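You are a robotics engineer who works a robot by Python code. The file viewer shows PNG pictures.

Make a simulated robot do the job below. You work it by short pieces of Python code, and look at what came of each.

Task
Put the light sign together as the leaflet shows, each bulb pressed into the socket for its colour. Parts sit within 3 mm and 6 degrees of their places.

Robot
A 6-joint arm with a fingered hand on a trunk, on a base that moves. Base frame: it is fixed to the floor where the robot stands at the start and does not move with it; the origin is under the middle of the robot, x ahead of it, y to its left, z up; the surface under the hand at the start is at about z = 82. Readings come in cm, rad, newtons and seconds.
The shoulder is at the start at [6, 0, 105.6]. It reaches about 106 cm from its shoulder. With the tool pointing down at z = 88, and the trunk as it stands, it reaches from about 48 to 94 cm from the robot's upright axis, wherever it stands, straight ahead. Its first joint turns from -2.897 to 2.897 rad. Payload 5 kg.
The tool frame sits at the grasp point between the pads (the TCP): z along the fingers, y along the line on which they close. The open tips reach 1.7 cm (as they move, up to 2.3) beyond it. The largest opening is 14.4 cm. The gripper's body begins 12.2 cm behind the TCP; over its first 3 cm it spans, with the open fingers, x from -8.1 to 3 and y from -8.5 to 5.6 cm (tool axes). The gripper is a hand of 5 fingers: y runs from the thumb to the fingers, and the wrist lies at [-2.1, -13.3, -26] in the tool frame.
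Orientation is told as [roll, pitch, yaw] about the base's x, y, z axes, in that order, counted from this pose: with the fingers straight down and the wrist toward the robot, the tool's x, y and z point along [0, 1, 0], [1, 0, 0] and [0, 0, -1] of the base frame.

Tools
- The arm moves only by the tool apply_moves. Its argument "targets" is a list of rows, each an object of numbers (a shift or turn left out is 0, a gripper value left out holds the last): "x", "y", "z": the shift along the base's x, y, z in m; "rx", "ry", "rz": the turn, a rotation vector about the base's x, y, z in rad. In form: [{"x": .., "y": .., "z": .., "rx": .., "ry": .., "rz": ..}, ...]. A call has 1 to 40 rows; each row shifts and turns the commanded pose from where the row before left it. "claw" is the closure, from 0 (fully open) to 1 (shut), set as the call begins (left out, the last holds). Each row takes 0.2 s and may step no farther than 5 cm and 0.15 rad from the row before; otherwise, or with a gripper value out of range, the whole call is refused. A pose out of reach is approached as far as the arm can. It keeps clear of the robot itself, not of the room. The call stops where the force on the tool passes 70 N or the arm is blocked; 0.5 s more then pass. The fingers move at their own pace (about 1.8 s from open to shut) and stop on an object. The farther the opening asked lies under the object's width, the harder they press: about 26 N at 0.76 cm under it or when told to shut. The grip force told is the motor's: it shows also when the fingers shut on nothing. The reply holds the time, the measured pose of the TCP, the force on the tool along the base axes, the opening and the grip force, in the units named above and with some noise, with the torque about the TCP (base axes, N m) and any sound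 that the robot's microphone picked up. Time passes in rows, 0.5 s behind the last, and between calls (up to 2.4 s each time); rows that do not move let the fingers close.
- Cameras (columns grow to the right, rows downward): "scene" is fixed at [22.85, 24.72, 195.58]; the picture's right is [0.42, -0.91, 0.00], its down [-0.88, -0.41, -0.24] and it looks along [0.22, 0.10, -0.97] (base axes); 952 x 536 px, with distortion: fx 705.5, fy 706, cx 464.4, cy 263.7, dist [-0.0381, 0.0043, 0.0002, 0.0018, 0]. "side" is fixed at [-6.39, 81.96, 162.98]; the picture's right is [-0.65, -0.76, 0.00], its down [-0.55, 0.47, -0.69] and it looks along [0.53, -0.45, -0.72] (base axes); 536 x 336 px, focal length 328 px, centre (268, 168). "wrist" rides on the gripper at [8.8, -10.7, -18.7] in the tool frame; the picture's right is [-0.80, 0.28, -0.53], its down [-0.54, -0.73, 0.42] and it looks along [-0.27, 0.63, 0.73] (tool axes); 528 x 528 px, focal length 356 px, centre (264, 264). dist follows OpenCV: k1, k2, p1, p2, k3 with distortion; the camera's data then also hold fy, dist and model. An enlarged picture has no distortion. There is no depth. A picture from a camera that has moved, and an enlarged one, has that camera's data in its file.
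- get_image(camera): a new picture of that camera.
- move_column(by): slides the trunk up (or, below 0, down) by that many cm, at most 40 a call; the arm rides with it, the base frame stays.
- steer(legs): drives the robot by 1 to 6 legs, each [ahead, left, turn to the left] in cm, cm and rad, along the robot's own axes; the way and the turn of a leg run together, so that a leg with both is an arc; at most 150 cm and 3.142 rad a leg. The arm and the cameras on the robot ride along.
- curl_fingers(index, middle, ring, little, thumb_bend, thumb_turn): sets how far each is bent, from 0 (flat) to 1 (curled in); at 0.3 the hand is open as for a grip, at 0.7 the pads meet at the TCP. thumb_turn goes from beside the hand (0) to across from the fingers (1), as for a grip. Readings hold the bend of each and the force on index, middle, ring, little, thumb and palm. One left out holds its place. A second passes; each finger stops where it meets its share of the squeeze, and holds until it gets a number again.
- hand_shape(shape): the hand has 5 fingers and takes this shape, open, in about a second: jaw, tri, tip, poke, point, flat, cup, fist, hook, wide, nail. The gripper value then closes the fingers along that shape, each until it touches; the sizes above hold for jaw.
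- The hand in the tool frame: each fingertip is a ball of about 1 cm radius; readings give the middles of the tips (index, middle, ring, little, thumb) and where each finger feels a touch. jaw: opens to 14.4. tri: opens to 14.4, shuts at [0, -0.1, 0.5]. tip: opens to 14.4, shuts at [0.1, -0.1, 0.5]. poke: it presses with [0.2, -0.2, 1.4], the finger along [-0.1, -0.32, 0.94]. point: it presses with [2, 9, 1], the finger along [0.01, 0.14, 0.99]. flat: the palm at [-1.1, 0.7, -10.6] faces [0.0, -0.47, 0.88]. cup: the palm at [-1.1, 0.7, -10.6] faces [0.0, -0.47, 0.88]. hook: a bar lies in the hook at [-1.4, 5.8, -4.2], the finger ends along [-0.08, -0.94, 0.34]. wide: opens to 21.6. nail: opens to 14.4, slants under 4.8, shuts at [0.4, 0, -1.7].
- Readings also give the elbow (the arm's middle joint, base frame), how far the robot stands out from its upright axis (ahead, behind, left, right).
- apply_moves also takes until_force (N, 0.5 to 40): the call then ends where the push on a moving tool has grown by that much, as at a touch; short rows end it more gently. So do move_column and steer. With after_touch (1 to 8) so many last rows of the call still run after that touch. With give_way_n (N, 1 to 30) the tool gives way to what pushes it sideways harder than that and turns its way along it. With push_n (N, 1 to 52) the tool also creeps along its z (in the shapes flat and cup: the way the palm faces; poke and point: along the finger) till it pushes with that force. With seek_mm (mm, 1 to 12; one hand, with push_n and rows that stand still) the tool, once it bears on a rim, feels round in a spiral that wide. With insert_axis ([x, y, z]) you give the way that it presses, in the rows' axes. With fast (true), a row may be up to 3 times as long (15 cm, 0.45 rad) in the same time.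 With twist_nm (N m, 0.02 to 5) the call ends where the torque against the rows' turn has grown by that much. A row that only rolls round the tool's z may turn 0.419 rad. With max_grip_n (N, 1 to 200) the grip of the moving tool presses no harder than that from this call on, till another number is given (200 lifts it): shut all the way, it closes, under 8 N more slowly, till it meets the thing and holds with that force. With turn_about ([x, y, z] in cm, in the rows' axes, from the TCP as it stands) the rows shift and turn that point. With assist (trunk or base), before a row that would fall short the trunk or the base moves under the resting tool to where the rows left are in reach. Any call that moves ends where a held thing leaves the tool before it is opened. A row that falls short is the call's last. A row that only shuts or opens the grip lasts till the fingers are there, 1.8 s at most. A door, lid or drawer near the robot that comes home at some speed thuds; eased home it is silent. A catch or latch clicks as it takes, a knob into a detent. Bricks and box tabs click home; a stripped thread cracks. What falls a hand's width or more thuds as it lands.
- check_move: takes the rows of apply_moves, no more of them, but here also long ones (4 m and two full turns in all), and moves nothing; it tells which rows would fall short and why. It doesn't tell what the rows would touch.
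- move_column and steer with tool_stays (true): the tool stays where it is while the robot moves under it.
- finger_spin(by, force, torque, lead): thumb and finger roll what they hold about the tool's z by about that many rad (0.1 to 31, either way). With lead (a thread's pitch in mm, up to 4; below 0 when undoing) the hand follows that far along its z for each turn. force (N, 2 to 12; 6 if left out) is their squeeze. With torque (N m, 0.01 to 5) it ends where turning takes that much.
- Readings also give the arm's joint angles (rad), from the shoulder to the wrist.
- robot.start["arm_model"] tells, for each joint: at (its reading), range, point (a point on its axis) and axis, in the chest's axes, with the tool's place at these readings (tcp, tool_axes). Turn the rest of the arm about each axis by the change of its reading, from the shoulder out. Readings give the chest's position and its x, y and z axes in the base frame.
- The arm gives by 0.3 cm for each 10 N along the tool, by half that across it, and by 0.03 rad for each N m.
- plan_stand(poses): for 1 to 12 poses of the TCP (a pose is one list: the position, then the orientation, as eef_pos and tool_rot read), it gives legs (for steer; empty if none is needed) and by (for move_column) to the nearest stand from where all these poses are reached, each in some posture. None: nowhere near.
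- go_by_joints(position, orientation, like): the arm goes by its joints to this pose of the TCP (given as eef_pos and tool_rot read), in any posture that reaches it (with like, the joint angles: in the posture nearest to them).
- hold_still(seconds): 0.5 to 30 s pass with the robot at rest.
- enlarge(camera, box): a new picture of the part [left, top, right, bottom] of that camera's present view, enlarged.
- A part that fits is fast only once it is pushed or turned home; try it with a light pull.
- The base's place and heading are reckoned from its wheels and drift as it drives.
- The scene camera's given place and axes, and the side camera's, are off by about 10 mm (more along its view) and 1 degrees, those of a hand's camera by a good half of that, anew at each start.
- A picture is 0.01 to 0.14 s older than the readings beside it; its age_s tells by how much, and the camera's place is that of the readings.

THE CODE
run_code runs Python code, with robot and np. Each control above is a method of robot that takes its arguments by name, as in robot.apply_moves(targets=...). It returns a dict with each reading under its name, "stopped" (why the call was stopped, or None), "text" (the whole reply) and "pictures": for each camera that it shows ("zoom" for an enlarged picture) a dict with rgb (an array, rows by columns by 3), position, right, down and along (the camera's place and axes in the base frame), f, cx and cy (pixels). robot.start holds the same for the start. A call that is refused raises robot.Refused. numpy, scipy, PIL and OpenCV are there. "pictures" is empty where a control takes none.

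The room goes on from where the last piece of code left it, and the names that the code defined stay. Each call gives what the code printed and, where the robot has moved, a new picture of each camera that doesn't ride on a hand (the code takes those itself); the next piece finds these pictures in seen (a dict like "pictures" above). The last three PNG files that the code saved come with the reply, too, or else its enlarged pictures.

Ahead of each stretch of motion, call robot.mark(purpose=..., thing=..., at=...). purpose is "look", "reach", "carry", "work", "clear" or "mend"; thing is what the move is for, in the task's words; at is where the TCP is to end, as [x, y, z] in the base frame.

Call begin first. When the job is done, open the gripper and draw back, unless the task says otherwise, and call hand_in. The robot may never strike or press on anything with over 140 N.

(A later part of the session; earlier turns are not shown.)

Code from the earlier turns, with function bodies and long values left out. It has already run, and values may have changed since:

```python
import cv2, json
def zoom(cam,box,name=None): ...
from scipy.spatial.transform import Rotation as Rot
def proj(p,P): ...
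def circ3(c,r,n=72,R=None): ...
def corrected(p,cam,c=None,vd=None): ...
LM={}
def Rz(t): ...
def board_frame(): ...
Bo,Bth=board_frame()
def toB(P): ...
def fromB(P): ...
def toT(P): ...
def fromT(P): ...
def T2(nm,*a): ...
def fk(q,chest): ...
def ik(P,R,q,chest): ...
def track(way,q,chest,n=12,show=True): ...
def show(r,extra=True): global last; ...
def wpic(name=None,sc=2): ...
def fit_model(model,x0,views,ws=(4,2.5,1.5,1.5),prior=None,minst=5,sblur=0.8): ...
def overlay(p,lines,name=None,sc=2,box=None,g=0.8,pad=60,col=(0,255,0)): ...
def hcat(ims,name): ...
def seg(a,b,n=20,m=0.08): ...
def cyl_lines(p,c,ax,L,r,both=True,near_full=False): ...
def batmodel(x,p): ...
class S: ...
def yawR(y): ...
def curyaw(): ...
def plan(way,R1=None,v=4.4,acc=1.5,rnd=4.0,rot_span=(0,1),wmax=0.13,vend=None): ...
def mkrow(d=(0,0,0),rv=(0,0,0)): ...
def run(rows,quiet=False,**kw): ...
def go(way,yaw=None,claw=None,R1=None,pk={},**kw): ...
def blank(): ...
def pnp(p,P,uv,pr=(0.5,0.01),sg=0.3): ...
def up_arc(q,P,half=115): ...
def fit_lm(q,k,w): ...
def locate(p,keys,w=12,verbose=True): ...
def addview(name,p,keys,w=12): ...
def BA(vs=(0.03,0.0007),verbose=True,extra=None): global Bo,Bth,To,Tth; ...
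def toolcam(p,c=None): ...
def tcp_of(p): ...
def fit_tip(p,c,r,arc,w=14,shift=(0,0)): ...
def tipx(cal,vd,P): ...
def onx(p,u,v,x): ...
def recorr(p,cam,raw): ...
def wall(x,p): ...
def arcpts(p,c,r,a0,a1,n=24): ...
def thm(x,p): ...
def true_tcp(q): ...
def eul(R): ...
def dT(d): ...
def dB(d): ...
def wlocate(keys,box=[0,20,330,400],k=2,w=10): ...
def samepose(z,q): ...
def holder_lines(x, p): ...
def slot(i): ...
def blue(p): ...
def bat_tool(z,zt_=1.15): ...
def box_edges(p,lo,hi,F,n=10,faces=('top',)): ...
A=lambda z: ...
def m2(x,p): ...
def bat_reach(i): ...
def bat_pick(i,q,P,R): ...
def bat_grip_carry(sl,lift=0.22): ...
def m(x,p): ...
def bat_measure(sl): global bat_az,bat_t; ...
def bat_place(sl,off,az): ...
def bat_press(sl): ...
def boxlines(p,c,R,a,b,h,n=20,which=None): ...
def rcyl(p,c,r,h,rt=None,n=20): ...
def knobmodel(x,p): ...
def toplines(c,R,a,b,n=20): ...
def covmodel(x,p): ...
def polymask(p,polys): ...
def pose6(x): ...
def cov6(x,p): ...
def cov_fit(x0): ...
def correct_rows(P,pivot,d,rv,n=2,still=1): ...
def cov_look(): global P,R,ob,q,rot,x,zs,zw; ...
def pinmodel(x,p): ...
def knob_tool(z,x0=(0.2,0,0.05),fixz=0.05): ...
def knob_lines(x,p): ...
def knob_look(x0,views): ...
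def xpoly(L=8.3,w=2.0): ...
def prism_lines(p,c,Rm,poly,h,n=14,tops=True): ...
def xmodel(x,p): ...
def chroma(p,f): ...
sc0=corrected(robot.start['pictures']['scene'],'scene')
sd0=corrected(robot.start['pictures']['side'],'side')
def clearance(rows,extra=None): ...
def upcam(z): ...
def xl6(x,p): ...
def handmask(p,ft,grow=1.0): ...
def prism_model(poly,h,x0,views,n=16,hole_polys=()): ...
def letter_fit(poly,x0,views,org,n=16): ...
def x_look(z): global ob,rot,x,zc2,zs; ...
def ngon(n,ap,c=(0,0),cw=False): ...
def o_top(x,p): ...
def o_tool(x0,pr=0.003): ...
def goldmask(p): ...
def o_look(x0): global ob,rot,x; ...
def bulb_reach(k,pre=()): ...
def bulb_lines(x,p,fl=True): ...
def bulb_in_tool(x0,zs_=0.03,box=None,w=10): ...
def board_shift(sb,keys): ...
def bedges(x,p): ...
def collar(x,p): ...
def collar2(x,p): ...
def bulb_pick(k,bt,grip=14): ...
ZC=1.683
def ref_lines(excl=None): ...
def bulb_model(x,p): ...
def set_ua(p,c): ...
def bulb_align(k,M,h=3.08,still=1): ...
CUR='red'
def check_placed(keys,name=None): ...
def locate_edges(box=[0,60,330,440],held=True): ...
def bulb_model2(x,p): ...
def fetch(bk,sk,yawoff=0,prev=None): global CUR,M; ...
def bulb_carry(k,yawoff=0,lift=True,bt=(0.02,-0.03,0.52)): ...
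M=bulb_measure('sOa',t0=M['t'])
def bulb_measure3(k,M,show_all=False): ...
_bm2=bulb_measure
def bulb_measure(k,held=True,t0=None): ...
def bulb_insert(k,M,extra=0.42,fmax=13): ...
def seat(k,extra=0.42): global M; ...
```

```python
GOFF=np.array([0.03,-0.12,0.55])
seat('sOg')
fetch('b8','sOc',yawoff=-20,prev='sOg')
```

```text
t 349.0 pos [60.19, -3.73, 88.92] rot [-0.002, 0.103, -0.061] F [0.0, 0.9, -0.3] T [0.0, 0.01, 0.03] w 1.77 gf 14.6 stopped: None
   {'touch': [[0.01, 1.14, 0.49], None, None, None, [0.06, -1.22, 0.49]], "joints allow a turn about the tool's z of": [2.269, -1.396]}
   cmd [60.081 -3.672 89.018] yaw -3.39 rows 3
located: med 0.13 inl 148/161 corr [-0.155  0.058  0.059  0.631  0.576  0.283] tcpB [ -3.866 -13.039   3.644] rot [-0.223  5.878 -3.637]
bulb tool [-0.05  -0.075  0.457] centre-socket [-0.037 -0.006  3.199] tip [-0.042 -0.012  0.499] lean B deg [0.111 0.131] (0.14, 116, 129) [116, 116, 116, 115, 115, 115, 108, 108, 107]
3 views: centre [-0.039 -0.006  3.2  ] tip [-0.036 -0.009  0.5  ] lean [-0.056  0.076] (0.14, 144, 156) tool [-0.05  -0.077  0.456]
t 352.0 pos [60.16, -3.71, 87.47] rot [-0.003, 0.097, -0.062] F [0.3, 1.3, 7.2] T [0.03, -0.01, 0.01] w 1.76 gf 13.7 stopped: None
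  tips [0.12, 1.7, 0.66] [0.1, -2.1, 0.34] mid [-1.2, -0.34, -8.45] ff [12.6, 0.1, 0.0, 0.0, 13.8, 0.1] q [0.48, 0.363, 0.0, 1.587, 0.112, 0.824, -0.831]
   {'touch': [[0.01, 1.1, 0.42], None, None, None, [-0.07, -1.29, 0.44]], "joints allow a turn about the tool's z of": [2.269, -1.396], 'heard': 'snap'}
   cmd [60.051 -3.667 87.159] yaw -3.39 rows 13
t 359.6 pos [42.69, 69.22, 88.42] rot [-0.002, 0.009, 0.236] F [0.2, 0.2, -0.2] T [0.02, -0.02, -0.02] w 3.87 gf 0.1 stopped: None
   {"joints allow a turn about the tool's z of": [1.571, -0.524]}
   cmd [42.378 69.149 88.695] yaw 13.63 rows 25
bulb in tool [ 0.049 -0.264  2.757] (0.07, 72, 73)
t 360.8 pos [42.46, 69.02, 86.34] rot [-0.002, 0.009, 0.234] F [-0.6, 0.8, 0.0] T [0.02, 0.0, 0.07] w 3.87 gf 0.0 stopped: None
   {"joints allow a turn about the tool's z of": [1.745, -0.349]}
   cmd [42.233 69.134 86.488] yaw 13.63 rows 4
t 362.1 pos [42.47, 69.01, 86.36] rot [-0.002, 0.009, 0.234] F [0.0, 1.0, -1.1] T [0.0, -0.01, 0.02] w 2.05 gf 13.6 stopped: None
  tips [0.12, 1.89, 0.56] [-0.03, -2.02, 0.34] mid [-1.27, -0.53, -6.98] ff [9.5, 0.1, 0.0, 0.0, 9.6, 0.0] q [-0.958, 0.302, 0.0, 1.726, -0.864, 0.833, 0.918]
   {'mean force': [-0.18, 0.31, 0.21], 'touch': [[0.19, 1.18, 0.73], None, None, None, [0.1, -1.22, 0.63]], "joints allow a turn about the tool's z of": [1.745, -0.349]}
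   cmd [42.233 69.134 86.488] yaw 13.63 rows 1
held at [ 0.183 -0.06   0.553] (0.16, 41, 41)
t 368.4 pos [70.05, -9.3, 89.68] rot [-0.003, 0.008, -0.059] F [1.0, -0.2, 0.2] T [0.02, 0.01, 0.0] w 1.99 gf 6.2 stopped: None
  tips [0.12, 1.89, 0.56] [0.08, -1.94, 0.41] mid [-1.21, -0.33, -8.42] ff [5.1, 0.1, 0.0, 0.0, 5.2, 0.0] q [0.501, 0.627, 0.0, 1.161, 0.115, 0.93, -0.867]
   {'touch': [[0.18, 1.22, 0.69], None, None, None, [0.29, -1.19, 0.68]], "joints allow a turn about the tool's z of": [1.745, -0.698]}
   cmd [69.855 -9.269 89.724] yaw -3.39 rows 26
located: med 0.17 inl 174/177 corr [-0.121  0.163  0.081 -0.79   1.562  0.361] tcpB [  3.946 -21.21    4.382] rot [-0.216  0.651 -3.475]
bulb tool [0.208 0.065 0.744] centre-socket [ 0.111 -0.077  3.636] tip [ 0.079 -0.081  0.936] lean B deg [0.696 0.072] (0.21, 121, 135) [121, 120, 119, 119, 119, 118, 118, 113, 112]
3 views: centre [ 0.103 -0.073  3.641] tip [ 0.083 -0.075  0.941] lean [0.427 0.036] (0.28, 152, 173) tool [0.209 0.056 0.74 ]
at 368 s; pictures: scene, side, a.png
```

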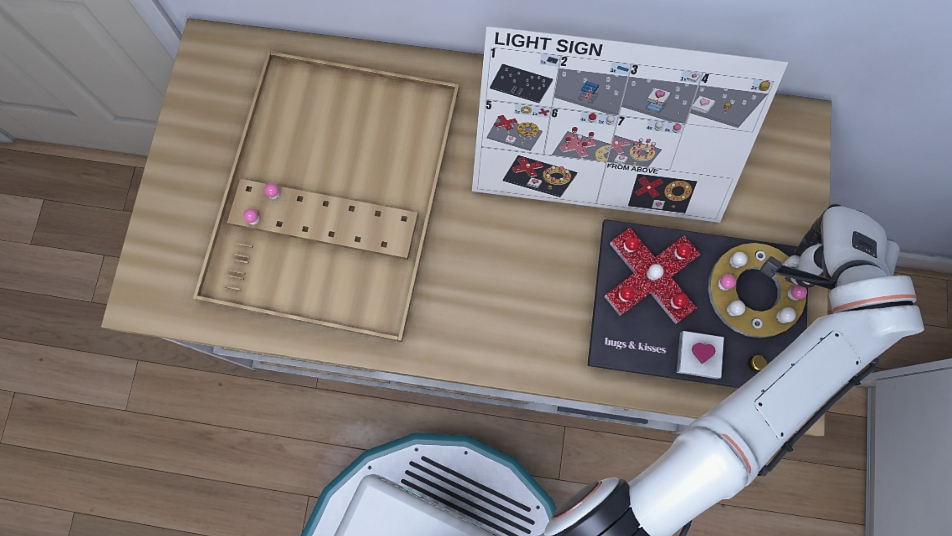

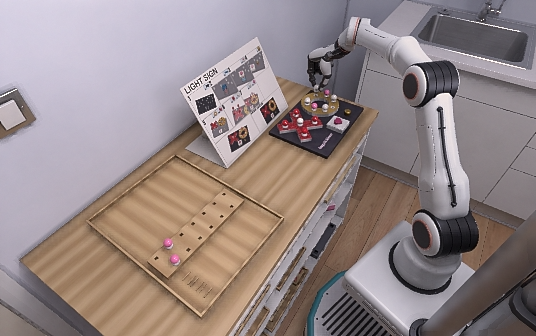

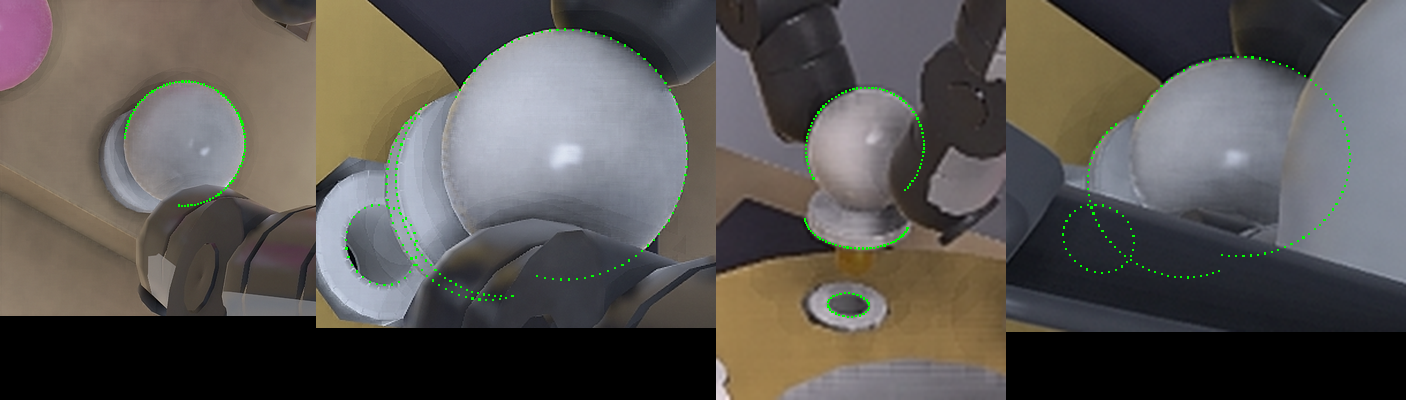

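```python
r=seat('sOc')
print(toB(r['eef_pos']))
blank()
```

```text
t 371.1 pos [70.02, -9.3, 88.54] rot [0.002, 0.006, -0.059] F [0.9, 0.3, -1.3] T [-0.01, 0.0, 0.02] w 2.12 gf 13.4 stopped: stopped in row 11: the force on the tool changed by as much as was asked; the commanded pose now lies on the row's line, as far along as the tool got
  tips [0.12, 1.89, 0.56] [0.08, -1.82, 0.37] mid [-1.21, -0.33, -8.42] ff [11.2, 0.1, 0.0, 0.0, 11.4, 0.0] q [0.504, 0.632, 0.0, 1.182, 0.145, 0.901, -0.881]
   {'touch': [[0.22, 1.19, 0.72], None, None, None, [0.33, -1.1, 0.64]], "joints allow a turn about the tool's z of": [1.745, -0.698], 'stopped in row 11': "the force on the tool changed by as much as was asked; the commanded pose now lies on the row's line, as far along as the tool got"}
   cmd [69.744 -9.239 87.455] yaw -3.39 rows 13
located: med 0.18 inl 166/168 corr [-0.065  0.149  0.064 -1.756  1.732  1.769] tcpB [  3.887 -21.289   3.278] rot [ 0.147  0.337 -3.476]
bulb tool [0.271 0.105 0.681] centre-socket [ 0.117 -0.108  2.597] tip [ 0.037 -0.043 -0.101] lean B deg [ 1.693 -1.377] (0.14, 123, 135) [123, 123, 123, 123, 123, 123, 123, 123, 119]
3 views: centre [ 0.112 -0.102  2.602] tip [ 0.044 -0.044 -0.096] lean [ 1.432 -1.23 ] (0.15, 162, 178) tool [0.274 0.098 0.675]
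Traceback (most recent call last):
  File "code102", line 2, in <module>
    r=seat('sOc')
  File "code100", line 22, in seat
    M=bulb_measure(k,t0=M['t']); hcat(M['ims'],'b.png'); raise RuntimeError('no snap')
                                                         ^^^^^^^^^^^^^^^^^^^^^^^^^^^^^
RuntimeError: no snap
at 371 s; pictures: scene, side, b.png
```

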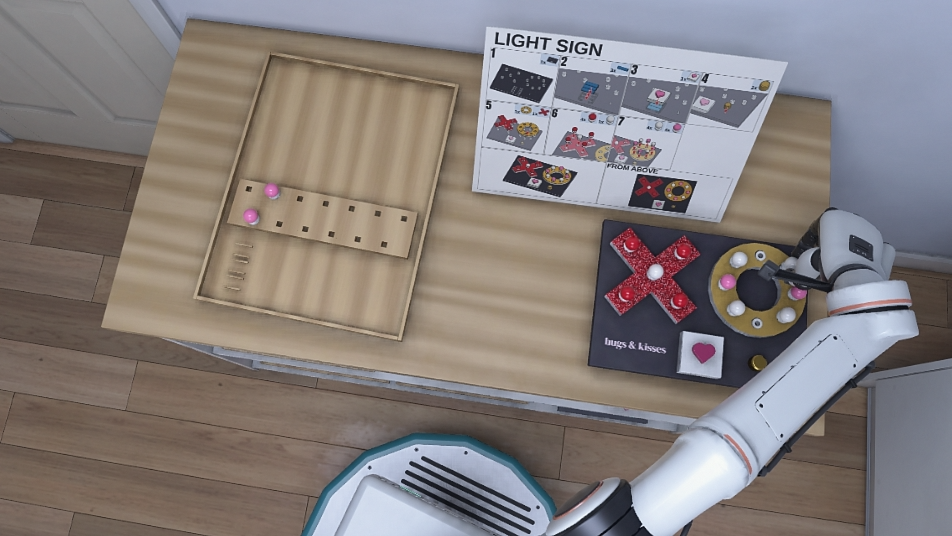

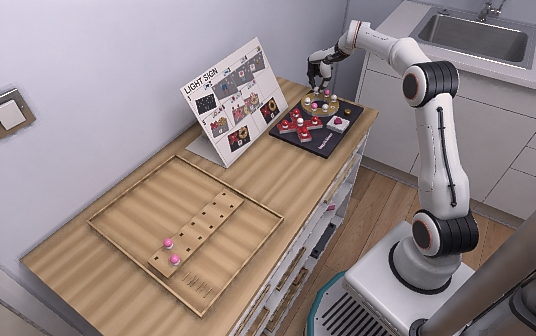

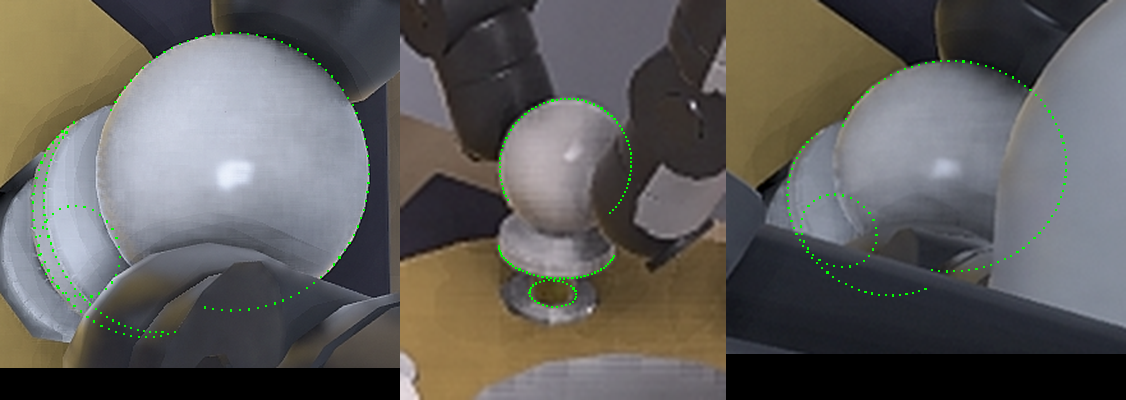

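```python
import inspect
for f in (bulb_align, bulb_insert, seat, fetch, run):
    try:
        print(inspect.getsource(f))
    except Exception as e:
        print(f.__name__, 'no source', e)
print(M)
print(S.pos, toB(S.pos))
print(last['text'])
```

```text
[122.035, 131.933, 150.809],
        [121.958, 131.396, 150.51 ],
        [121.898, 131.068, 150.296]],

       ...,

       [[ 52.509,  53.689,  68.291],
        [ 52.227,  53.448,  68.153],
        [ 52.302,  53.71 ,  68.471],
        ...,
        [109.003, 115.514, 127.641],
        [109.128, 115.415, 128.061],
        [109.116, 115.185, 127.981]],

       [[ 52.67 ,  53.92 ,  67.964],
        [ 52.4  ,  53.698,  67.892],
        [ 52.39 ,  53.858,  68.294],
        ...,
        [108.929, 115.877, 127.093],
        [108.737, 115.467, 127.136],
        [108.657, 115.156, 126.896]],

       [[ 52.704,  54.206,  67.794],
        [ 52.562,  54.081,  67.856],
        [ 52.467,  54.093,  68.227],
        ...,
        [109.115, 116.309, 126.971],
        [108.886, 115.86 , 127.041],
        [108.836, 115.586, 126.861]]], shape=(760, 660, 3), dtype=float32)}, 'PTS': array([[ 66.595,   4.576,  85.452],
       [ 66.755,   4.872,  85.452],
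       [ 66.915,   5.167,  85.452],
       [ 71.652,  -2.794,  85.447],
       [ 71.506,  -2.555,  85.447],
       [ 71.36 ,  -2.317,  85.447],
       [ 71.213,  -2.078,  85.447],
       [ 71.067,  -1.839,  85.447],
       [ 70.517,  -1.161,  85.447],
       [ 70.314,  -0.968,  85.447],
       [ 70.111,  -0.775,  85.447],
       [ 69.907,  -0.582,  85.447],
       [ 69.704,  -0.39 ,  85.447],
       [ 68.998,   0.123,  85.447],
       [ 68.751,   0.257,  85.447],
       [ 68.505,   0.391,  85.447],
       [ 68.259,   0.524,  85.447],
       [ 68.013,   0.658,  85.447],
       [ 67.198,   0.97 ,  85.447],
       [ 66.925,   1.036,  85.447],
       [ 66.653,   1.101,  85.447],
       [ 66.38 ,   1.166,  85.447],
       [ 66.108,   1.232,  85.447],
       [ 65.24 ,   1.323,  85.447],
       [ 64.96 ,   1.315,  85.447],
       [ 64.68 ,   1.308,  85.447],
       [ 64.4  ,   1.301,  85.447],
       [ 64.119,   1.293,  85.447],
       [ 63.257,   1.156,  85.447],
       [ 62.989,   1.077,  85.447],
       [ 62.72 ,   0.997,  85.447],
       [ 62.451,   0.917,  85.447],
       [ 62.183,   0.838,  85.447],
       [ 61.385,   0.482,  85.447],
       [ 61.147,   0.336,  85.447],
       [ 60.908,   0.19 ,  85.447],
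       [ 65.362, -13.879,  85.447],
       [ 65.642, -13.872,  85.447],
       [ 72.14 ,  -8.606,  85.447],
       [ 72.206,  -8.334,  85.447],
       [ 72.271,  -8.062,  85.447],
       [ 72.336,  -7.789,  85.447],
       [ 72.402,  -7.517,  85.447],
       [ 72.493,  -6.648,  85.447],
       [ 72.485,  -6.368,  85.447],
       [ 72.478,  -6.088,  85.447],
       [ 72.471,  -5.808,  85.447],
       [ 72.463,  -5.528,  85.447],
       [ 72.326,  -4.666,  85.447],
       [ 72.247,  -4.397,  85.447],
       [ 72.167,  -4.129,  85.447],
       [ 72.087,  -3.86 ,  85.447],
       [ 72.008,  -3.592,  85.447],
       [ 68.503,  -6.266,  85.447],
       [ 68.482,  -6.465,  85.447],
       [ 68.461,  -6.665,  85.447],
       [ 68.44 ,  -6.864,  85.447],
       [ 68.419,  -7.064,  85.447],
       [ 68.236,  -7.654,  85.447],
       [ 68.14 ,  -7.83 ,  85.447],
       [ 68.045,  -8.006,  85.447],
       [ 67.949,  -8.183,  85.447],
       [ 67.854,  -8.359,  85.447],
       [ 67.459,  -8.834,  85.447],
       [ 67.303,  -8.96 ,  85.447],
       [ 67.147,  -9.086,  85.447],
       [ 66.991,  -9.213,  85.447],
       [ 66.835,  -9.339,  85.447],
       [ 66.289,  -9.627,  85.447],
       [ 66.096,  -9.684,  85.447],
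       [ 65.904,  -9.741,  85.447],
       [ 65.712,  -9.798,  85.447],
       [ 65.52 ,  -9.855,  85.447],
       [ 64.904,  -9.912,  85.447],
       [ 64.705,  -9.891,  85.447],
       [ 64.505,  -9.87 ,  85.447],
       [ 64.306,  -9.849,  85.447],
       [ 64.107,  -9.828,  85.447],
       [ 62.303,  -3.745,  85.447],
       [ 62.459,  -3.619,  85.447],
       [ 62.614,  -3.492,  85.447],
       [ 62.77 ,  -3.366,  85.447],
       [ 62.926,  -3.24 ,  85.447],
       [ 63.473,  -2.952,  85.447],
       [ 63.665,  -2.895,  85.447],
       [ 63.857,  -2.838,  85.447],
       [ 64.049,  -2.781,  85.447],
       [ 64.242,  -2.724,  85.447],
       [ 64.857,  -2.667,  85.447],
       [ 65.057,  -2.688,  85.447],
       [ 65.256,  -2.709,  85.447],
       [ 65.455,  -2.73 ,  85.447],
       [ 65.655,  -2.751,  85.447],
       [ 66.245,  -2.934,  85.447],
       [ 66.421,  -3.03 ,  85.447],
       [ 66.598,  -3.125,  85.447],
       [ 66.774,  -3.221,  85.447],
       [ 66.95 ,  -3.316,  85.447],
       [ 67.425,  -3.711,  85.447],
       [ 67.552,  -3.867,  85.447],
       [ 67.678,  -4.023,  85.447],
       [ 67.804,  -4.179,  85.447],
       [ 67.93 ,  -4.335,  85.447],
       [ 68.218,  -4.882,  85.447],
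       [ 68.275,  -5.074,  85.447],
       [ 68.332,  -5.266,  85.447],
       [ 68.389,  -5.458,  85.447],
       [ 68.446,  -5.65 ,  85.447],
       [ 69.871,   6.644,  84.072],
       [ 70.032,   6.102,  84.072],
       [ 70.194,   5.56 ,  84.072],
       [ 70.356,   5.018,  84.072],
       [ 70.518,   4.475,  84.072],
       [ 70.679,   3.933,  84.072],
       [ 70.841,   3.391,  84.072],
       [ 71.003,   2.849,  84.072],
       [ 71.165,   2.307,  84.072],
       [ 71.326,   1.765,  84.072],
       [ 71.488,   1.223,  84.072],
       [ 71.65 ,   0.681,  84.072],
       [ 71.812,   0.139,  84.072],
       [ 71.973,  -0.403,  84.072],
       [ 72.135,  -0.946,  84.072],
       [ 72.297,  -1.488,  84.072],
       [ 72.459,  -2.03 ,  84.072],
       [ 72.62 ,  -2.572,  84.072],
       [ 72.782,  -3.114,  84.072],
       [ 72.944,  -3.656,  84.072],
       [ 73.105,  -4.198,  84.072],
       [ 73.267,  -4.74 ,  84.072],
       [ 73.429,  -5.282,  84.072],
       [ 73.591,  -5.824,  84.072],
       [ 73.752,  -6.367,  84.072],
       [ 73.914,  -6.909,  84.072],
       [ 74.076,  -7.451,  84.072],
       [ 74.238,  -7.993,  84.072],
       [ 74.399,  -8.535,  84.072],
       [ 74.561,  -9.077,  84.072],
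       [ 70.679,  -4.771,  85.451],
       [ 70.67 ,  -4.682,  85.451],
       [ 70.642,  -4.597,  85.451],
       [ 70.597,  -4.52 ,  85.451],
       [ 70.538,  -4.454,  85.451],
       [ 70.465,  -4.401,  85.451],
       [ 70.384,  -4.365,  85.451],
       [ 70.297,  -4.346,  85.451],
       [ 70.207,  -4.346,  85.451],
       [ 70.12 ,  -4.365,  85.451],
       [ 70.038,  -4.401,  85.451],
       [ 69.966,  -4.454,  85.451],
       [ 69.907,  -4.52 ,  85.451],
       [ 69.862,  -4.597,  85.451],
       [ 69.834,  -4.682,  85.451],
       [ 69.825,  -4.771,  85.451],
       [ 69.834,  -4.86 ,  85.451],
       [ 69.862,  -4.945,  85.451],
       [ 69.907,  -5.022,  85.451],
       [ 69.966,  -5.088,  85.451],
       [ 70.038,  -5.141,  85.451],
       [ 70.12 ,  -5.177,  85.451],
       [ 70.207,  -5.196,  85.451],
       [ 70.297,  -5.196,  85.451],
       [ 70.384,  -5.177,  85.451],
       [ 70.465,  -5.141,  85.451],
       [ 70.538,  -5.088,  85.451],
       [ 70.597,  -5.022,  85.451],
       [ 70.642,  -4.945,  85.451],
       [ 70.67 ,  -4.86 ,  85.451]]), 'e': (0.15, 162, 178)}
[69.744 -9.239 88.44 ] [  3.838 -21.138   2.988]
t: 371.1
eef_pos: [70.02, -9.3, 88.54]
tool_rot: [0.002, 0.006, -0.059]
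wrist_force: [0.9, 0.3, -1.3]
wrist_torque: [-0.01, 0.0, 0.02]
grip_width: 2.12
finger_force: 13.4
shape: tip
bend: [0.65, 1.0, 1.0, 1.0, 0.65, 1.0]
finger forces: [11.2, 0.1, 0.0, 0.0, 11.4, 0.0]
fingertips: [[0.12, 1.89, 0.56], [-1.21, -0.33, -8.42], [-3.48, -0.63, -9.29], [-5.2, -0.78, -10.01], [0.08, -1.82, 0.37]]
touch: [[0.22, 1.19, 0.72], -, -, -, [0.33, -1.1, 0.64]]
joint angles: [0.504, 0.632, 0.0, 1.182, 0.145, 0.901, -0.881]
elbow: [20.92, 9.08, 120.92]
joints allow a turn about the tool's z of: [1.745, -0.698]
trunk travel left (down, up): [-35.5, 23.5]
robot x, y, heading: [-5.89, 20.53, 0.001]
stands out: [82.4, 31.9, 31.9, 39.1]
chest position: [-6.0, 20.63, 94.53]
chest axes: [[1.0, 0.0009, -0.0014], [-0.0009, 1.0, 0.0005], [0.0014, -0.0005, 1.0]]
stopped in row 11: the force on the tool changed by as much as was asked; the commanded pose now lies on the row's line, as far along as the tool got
at 371 s; pictures: none, as the robot has not moved
```

```python
M=bulb_measure('sOc',t0=M['t']); hcat(M['ims'],'a.png')
print(M['P'],M['c']-LM['sOc'],M['Rk'][:,2])
tip=M['c']-M['Rk'][:,2]*2.7
print('tip',tip-LM['sOc'])
```

```text
located: med 0.17 inl 166/168 corr [-0.065  0.149  0.064 -1.747  1.709  1.813] tcpB [  3.888 -21.288   3.278] rot [ 0.148  0.336 -3.473]
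bulb tool [0.27  0.106 0.681] centre-socket [ 0.118 -0.108  2.597] tip [ 0.037 -0.043 -0.101] lean B deg [ 1.725 -1.391] (0.14, 124, 135) [124, 123, 123, 123, 123, 123, 123, 123, 120]
3 views: centre [ 0.112 -0.102  2.603] tip [ 0.045 -0.044 -0.096] lean [ 1.415 -1.219] (0.15, 161, 178) tool [0.274 0.098 0.675]
[69.835 -9.369 88.729] [ 0.136 -0.066  2.603] [ 0.03  -0.013  0.999]
tip [ 0.056 -0.03  -0.096]
at 371 s; pictures: a.png
```

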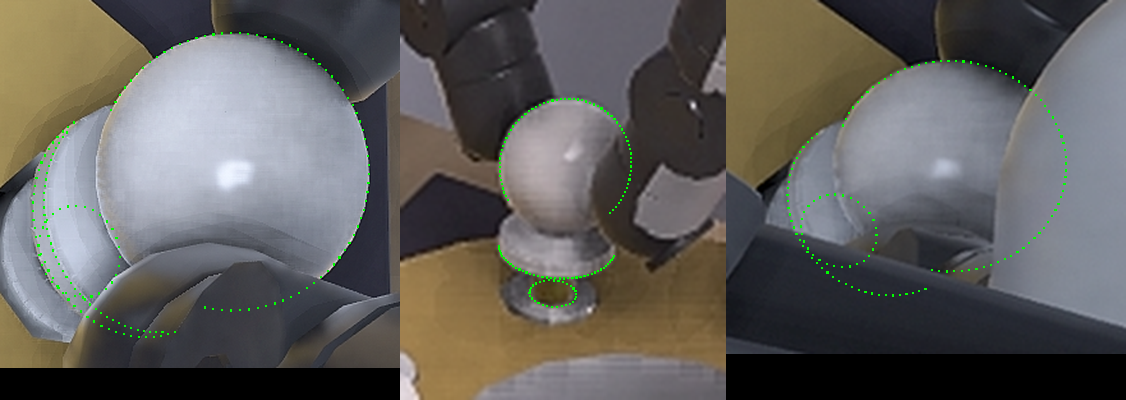

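```python
k='sOc'
robot.mark(purpose='work',thing='white bulb',at=list(M['P']-[0,0,0.9]))
rows=bulb_align(k,M,h=2.62,still=0)
print(rows)
r=run(rows+[mkrow([0,0,-0.133])]*10,until_force=20,max_grip_n=20)
print(r.get('heard'), r['stopped'])
```

```text
[{'x': -0.0007820886569785261, 'y': 0.0003729873687568127, 'z': 8.701829649367252e-05, 'rx': -0.006662679912782701, 'ry': -0.014876510113461519, 'rz': 0.0}, {'x': -0.0007820886569785261, 'y': 0.0003729873687568127, 'z': 8.701829649367252e-05, 'rx': -0.006662679912782701, 'ry': -0.014876510113461519, 'rz': 0.0}]
t 373.9 pos [69.78, -9.19, 87.87] rot [-0.013, -0.035, -0.068] F [0.9, 0.8, 7.4] T [0.03, -0.03, 0.01] w 2.02 gf 20.1 stopped: None
  tips [0.12, 1.89, 0.56] [-0.05, -1.96, 0.41] mid [-1.21, -0.33, -8.42] ff [18.9, 0.0, 0.0, 0.1, 17.9, 0.1] q [0.503, 0.595, 0.0, 1.271, 0.209, 0.794, -0.892]
   {'touch': [[0.32, 1.26, 0.72], None, None, None, [0.22, -1.06, 0.65]], "joints allow a turn about the tool's z of": [1.92, -0.873], 'heard': 'snap'}
   cmd [69.678 -9.294 87.417] yaw -3.37 rows 12
snap None
at 374 s; pictures: scene, side
```

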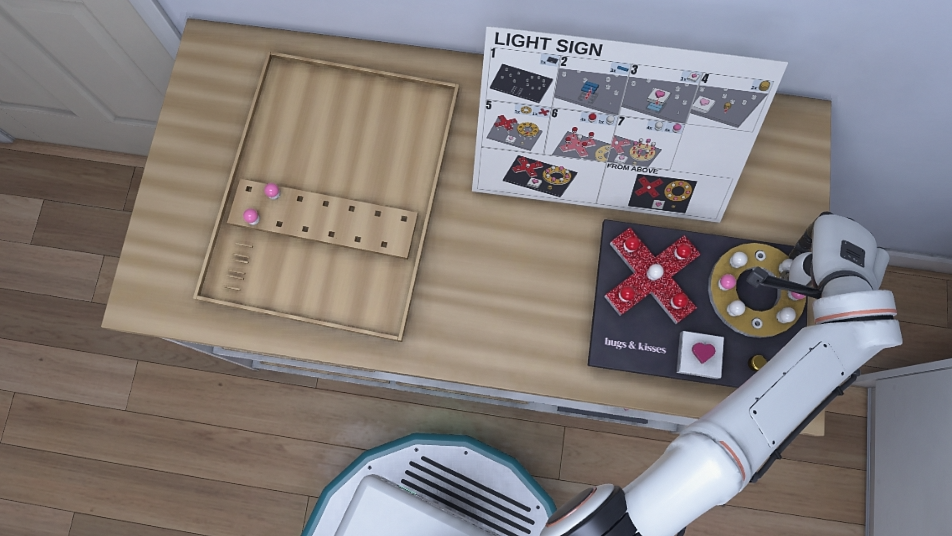

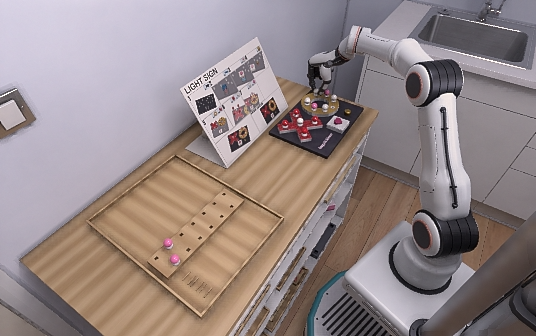

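```python
fetch('b1','sOb',yawoff=0,prev='sOc')
```

```text
t 381.7 pos [46.81, 72.7, 88.47] rot [0.001, 0.006, 0.234] F [0.8, 0.8, 1.1] T [0.02, 0.01, -0.02] w 3.8 gf 0.1 stopped: None
   {"joints allow a turn about the tool's z of": [1.222, -2.094]}
   cmd [46.707 72.512 88.698] yaw 13.63 rows 27
bulb in tool [-0.014 -0.076  2.869] (0.09, 74, 75)
t 382.8 pos [46.78, 72.68, 86.34] rot [0.003, 0.007, 0.232] F [0.6, -0.3, -0.5] T [0.0, 0.02, 0.0] w 3.8 gf 0.0 stopped: None
   {"joints allow a turn about the tool's z of": [1.222, -2.094]}
   cmd [46.76  72.479 86.379] yaw 13.63 rows 4
t 384.3 pos [46.8, 72.6, 86.51] rot [0.002, 0.004, 0.234] F [0.8, 0.4, 2.2] T [0.04, -0.02, 0.0] w 1.68 gf 13.9 stopped: None
  tips [0.09, 1.72, 0.69] [-0.03, -2.09, 0.43] mid [-1.3, -0.65, -7.39] ff [12.0, 0.0, 0.0, 0.0, 12.0, 0.0] q [-0.932, 0.445, 0.0, 1.522, -0.827, 0.871, 0.829]
   {'mean force': [0.11, 0.18, 0.22], 'touch': [[0.0, 1.01, 0.77], None, None, None, [-0.09, -1.39, 0.57]], "joints allow a turn about the tool's z of": [1.222, -2.094]}
   cmd [46.76  72.479 86.379] yaw 13.63 rows 1
held at [ 0.04  -0.313  0.552] (0.17, 39, 39)
t 390.0 pos [70.67, -4.81, 89.76] rot [0.001, 0.005, 0.289] F [-0.3, -0.1, -0.6] T [0.0, -0.01, 0.03] w 1.76 gf 6.1 stopped: None
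  tips [0.02, 1.8, 0.65] [0.29, -2.07, 0.32] mid [-1.17, -0.31, -8.33] ff [5.4, 0.0, 0.0, 0.0, 5.5, 0.0] q [0.489, 0.688, 0.0, 1.065, 0.22, 1.141, -1.297]
   {'touch': [[-0.06, 1.12, 0.87], None, None, None, [0.12, -1.36, 0.62]], "joints allow a turn about the tool's z of": [2.094, -0.524]}
   cmd [70.577 -4.768 89.723] yaw 16.61 rows 26
located: med 0.11 inl 131/135 corr [-0.196  0.034  0.073 -0.25   2.094 -1.527] tcpB [  5.862 -17.133   4.341] rot [ 0.036  0.562 16.469]
bulb tool [ 0.021 -0.073  0.73 ] centre-socket [ 0.181 -0.11   3.613] tip [ 0.127 -0.119  0.913] lean B deg [1.128 0.185] (0.16, 121, 133) [121, 120, 120, 120, 120, 120, 119, 118, 100]
3 views: centre [ 0.191 -0.128  3.604] tip [ 0.083 -0.105  0.906] lean [ 2.295 -0.487] (0.25, 178, 201) tool [ 0.003 -0.062  0.739]
at 390 s; pictures: scene, side, a.png
```

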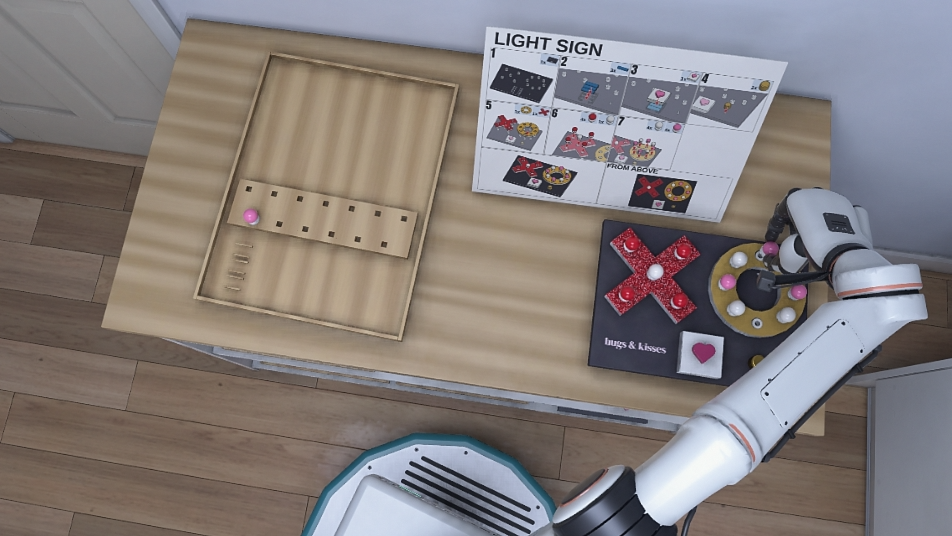

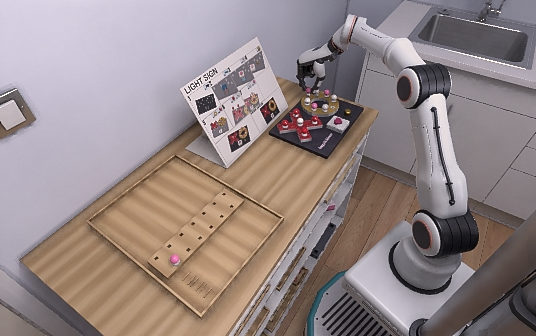

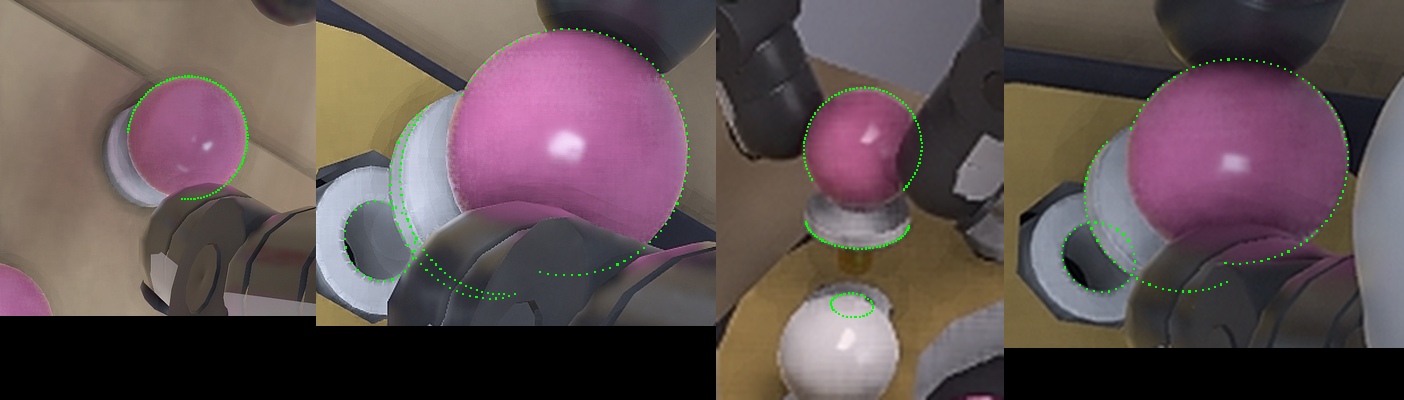

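```python
k='sOb'
run(bulb_align(k,M,h=3.12),claw=1.0,max_grip_n=16)
M=bulb_measure(k,t0=M['t']); hcat(M['ims'],'a.png')
```

```text
t 391.6 pos [70.47, -4.44, 89.27] rot [-0.011, -0.035, 0.288] F [0.7, -0.2, -0.3] T [-0.01, -0.02, 0.0] w 1.87 gf 7.5 stopped: None
  tips [0.02, 1.8, 0.65] [0.07, -2.18, 0.38] mid [-1.17, -0.31, -8.33] ff [6.3, 0.0, 0.0, 0.1, 6.7, 0.0] q [0.494, 0.642, 0.0, 1.162, 0.307, 1.052, -1.339]
   {'touch': [[-0.05, 1.03, 0.8], None, None, None, [0.13, -1.28, 0.6]], "joints allow a turn about the tool's z of": [2.094, -0.524]}
   cmd [70.289 -4.757 89.311] yaw 16.62 rows 3
located: med 0.11 inl 115/120 corr [-0.082  0.055  0.039 -1.063  1.517  0.747] tcpB [  5.67  -16.782   3.826] rot [-0.786 -1.852 16.453]
bulb tool [ 0.024 -0.12   0.689] centre-socket [-0.03   0.234  3.134] tip [0.08  0.179 0.437] lean B deg [-2.323  1.178] (0.18, 131, 148) [131, 131, 131, 131, 130, 130, 130, 129, 114]
3 views: centre [-0.024  0.227  3.126] tip [0.066 0.16  0.428] lean [-1.911  1.41 ] (0.28, 164, 212) tool [ 0.017 -0.115  0.697]
at 392 s; pictures: scene, side, a.png
```

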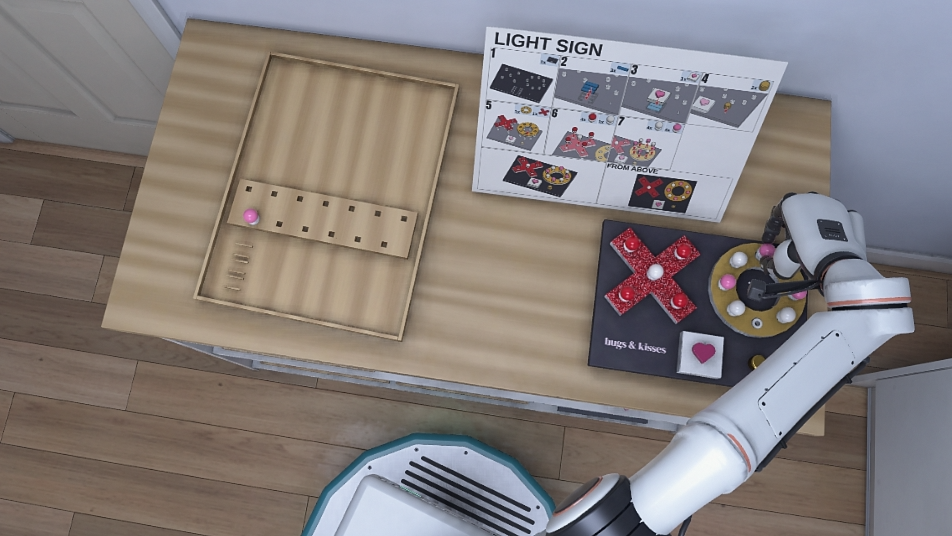

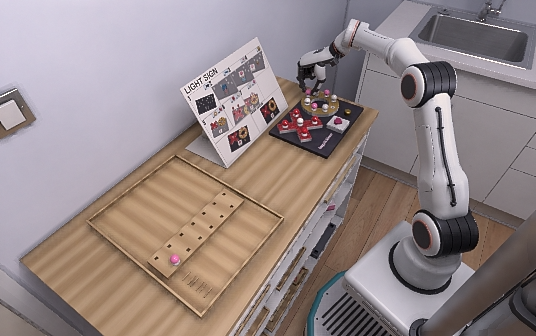

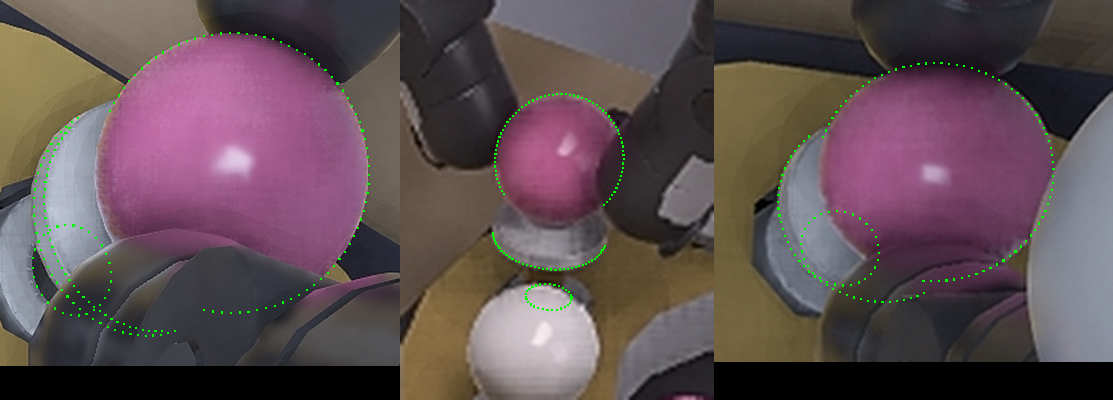

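```python
z=M['Rk'][:,2]; rv=0.6*np.cross(z,[0,0,1.]); S.pos=M['P'].copy()
d=LM[k]+[0,0,2.85]-M['c']; d[:2]*=0.8
robot.mark(purpose='work',thing='pink bulb',at=list(M['P']-[0,0,1.4]))
run(correct_rows(M['P'],M['c'],d,rv,n=2,still=1))
M=bulb_measure(k,t0=M['t']); hcat(M['ims'],'a.png')
```

```text
t 392.5 pos [70.38, -4.68, 88.96] rot [0.007, -0.015, 0.288] F [-0.4, -0.5, 0.3] T [0.03, 0.0, -0.01] w 1.86 gf 7.7 stopped: None
  tips [0.02, 1.8, 0.65] [0.07, -2.18, 0.38] mid [-1.17, -0.31, -8.33] ff [6.1, 0.0, 0.1, 0.1, 6.4, 0.0] q [0.494, 0.668, 0.0, 1.122, 0.278, 1.093, -1.325]
   {'touch': [[0.01, 1.12, 0.8], None, None, None, [-0.03, -1.35, 0.62]], "joints allow a turn about the tool's z of": [2.094, -0.524]}
   cmd [70.341 -4.716 88.999] yaw 16.60 rows 3
located: med 0.12 inl 113/119 corr [-0.154  0.016  0.142 -1.402  1.322  0.357] tcpB [  5.672 -16.937   3.483] rot [ 0.208 -0.715 16.424]
bulb tool [ 0.01  -0.118  0.699] centre-socket [-0.039  0.077  2.784] tip [0.014 0.066 0.084] lean B deg [-1.126  0.248] (0.17, 114, 135) [114, 113, 113, 113, 113, 113, 113, 113, 98]
3 views: centre [-0.03   0.072  2.779] tip [-0.02   0.082  0.079] lean [-0.219 -0.211] (0.2, 181, 209) tool [ 0.005 -0.109  0.704]
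at 393 s; pictures: scene, side, a.png
```

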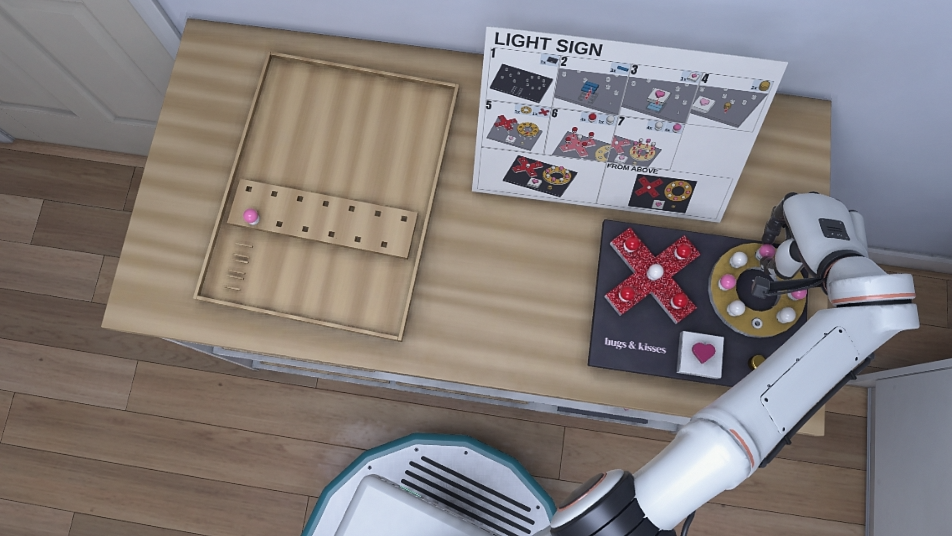

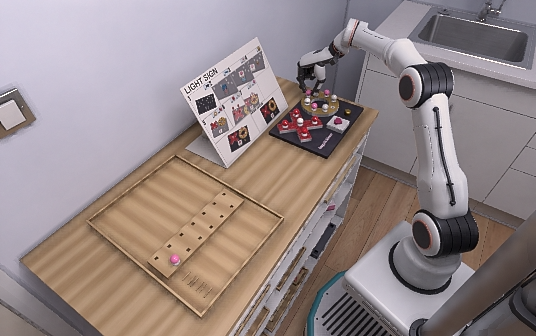

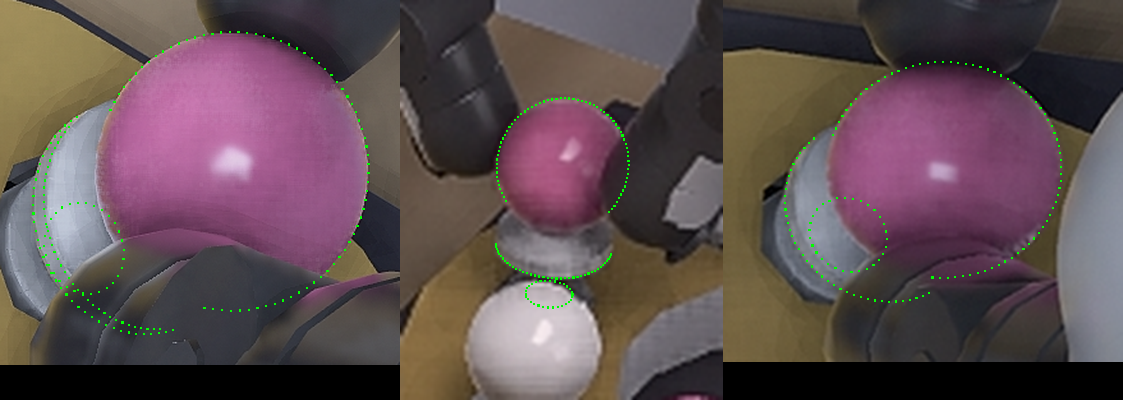

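```python
r=bulb_insert(k,M,extra=0.45,fmax=15)
print(r.get('heard'),r['stopped'])
M=bulb_measure(k,t0=M['t']); hcat(M['ims'],'a.png')
```

```text
t 395.1 pos [70.49, -4.63, 87.92] rot [0.003, -0.016, 0.288] F [-1.5, 0.1, 7.1] T [-0.02, 0.0, -0.03] w 1.79 gf 16.1 stopped: None
  tips [0.11, 1.7, 0.58] [0.01, -2.15, 0.43] mid [-1.22, -0.32, -8.47] ff [15.3, 0.0, 0.1, 0.1, 16.8, 0.0] q [0.496, 0.675, 0.0, 1.136, 0.295, 1.068, -1.333]
   {'touch': [[-0.01, 1.01, 0.64], None, None, None, [-0.05, -1.3, 0.64]], "joints allow a turn about the tool's z of": [2.094, -0.524], 'heard': 'snap'}
   cmd [70.313 -4.743 87.389] yaw 16.60 rows 11
snap None
located: med 0.10 inl 117/120 corr [-0.19   0.079 -0.025 -0.951  1.976  1.43 ] tcpB [  5.699 -17.034   2.501] rot [ 0.095 -0.859 16.352]
bulb tool [-0.056 -0.086  0.667] centre-socket [ 0.02  -0.086  1.834] tip [-0.031  0.036 -0.863] lean B deg [ 1.084 -2.585] (0.16, 94, 115) [94, 93, 92, 92, 92, 92, 91, 90, 85]
3 views: centre [ 0.033 -0.097  1.822] tip [-0.007  0.014 -0.876] lean [ 0.852 -2.364] (0.23, 150, 183) tool [-0.067 -0.073  0.679]
at 395 s; pictures: scene, side, a.png
```

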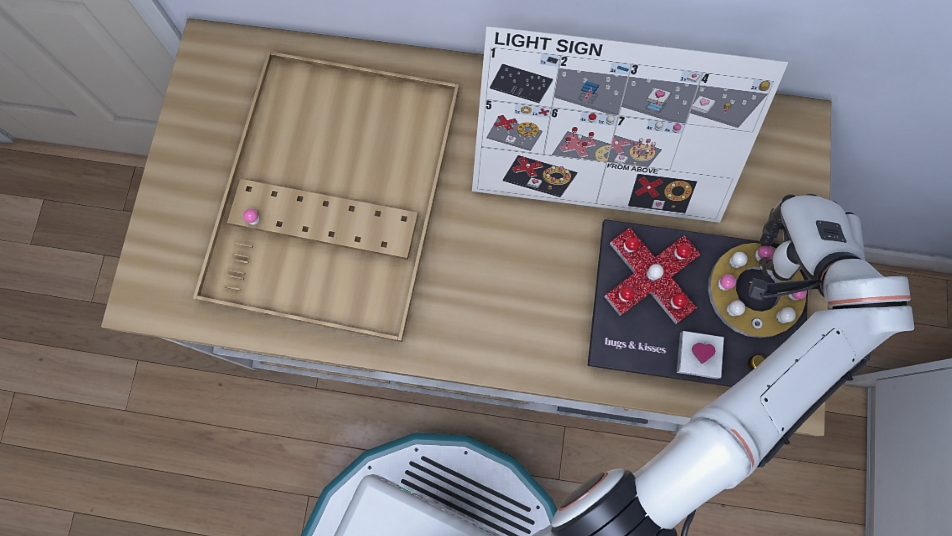

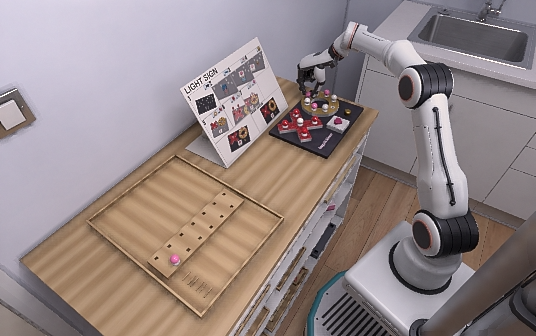

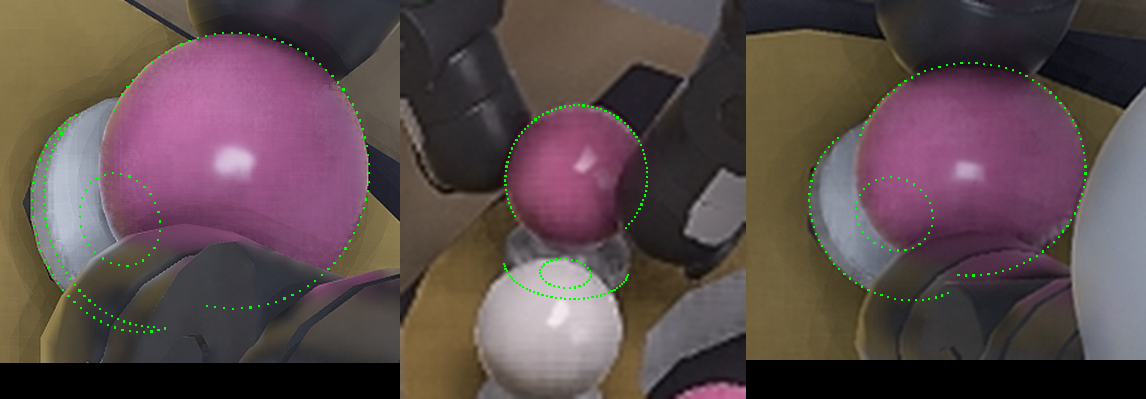

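```python
fetch('b7','sOf',yawoff=0,prev='sOb')
```

```text
t 402.7 pos [41.52, 73.57, 88.82] rot [0.0, 0.011, 0.233] F [-0.4, -0.6, 0.1] T [-0.02, 0.0, 0.01] w 3.93 gf 0.1 stopped: None
   {"joints allow a turn about the tool's z of": [1.396, -2.443]}
   cmd [41.316 73.517 88.693] yaw 13.63 rows 27
bulb in tool [ 0.108 -0.224  3.022] (0.06, 70, 71)
t 403.9 pos [41.44, 73.5, 86.22] rot [0.0, 0.011, 0.233] F [0.0, -0.1, 0.2] T [0.0, 0.02, -0.02] w 3.93 gf 0.0 stopped: None
   {"joints allow a turn about the tool's z of": [1.396, -0.524]}
   cmd [41.197 73.568 86.222] yaw 13.63 rows 4
t 405.6 pos [41.4, 73.5, 86.2] rot [0.0, 0.011, 0.233] F [-0.7, 0.0, 0.2] T [-0.02, 0.02, 0.03] w 2.2 gf 14.4 stopped: None
  tips [0.13, 1.85, 0.49] [0.08, -2.12, 0.44] mid [-1.18, -0.48, -7.55] ff [10.9, 0.1, 0.0, 0.0, 12.2, 0.1] q [-1.018, 0.387, 0.0, 1.611, -0.881, 0.901, 0.935]
   {'mean force': [-0.46, -0.12, 0.05], 'touch': [[0.16, 1.2, 0.54], None, None, None, [0.15, -1.23, 0.52]], "joints allow a turn about the tool's z of": [1.396, -0.524]}
   cmd [41.197 73.568 86.222] yaw 13.63 rows 1
held at [0.087 0.07  0.545] (0.22, 40, 42)
t 411.7 pos [59.54, -8.14, 89.56] rot [-0.004, 0.009, 0.283] F [-0.1, 0.4, -0.2] T [-0.05, -0.04, 0.0] w 2.19 gf 14.1 stopped: None
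  tips [0.13, 1.85, 0.49] [0.05, -2.03, 0.43] mid [-1.25, -0.33, -8.29] ff [11.4, 0.1, 0.0, 0.1, 11.3, 0.1] q [0.623, 0.438, 0.0, 1.45, 0.332, 1.082, -1.499]
   {'touch': [[0.19, 1.22, 0.5], None, None, None, [0.07, -1.17, 0.48]], "joints allow a turn about the tool's z of": [2.793, -1.047]}
   cmd [59.486 -8.122 89.716] yaw 16.61 rows 26
located: med 0.16 inl 177/189 corr [-0.166  0.166 -0.049  0.391 -0.894  0.817] tcpB [ -5.682 -17.15    4.327] rot [-0.228  0.58  16.176]
bulb tool [0.117 0.033 0.452] centre-socket [-0.049 -0.037  3.874] tip [ 0.06  -0.075  1.177] lean B deg [-2.329  0.796] (0.18, 138, 145) [138, 138, 137, 137, 137, 137, 137, 137, 105]
3 views: centre [-0.038 -0.047  3.868] tip [ 0.026 -0.067  1.168] lean [-1.365  0.424] (0.25, 207, 222) tool [0.107 0.045 0.459]
at 412 s; pictures: scene, side, a.png
```

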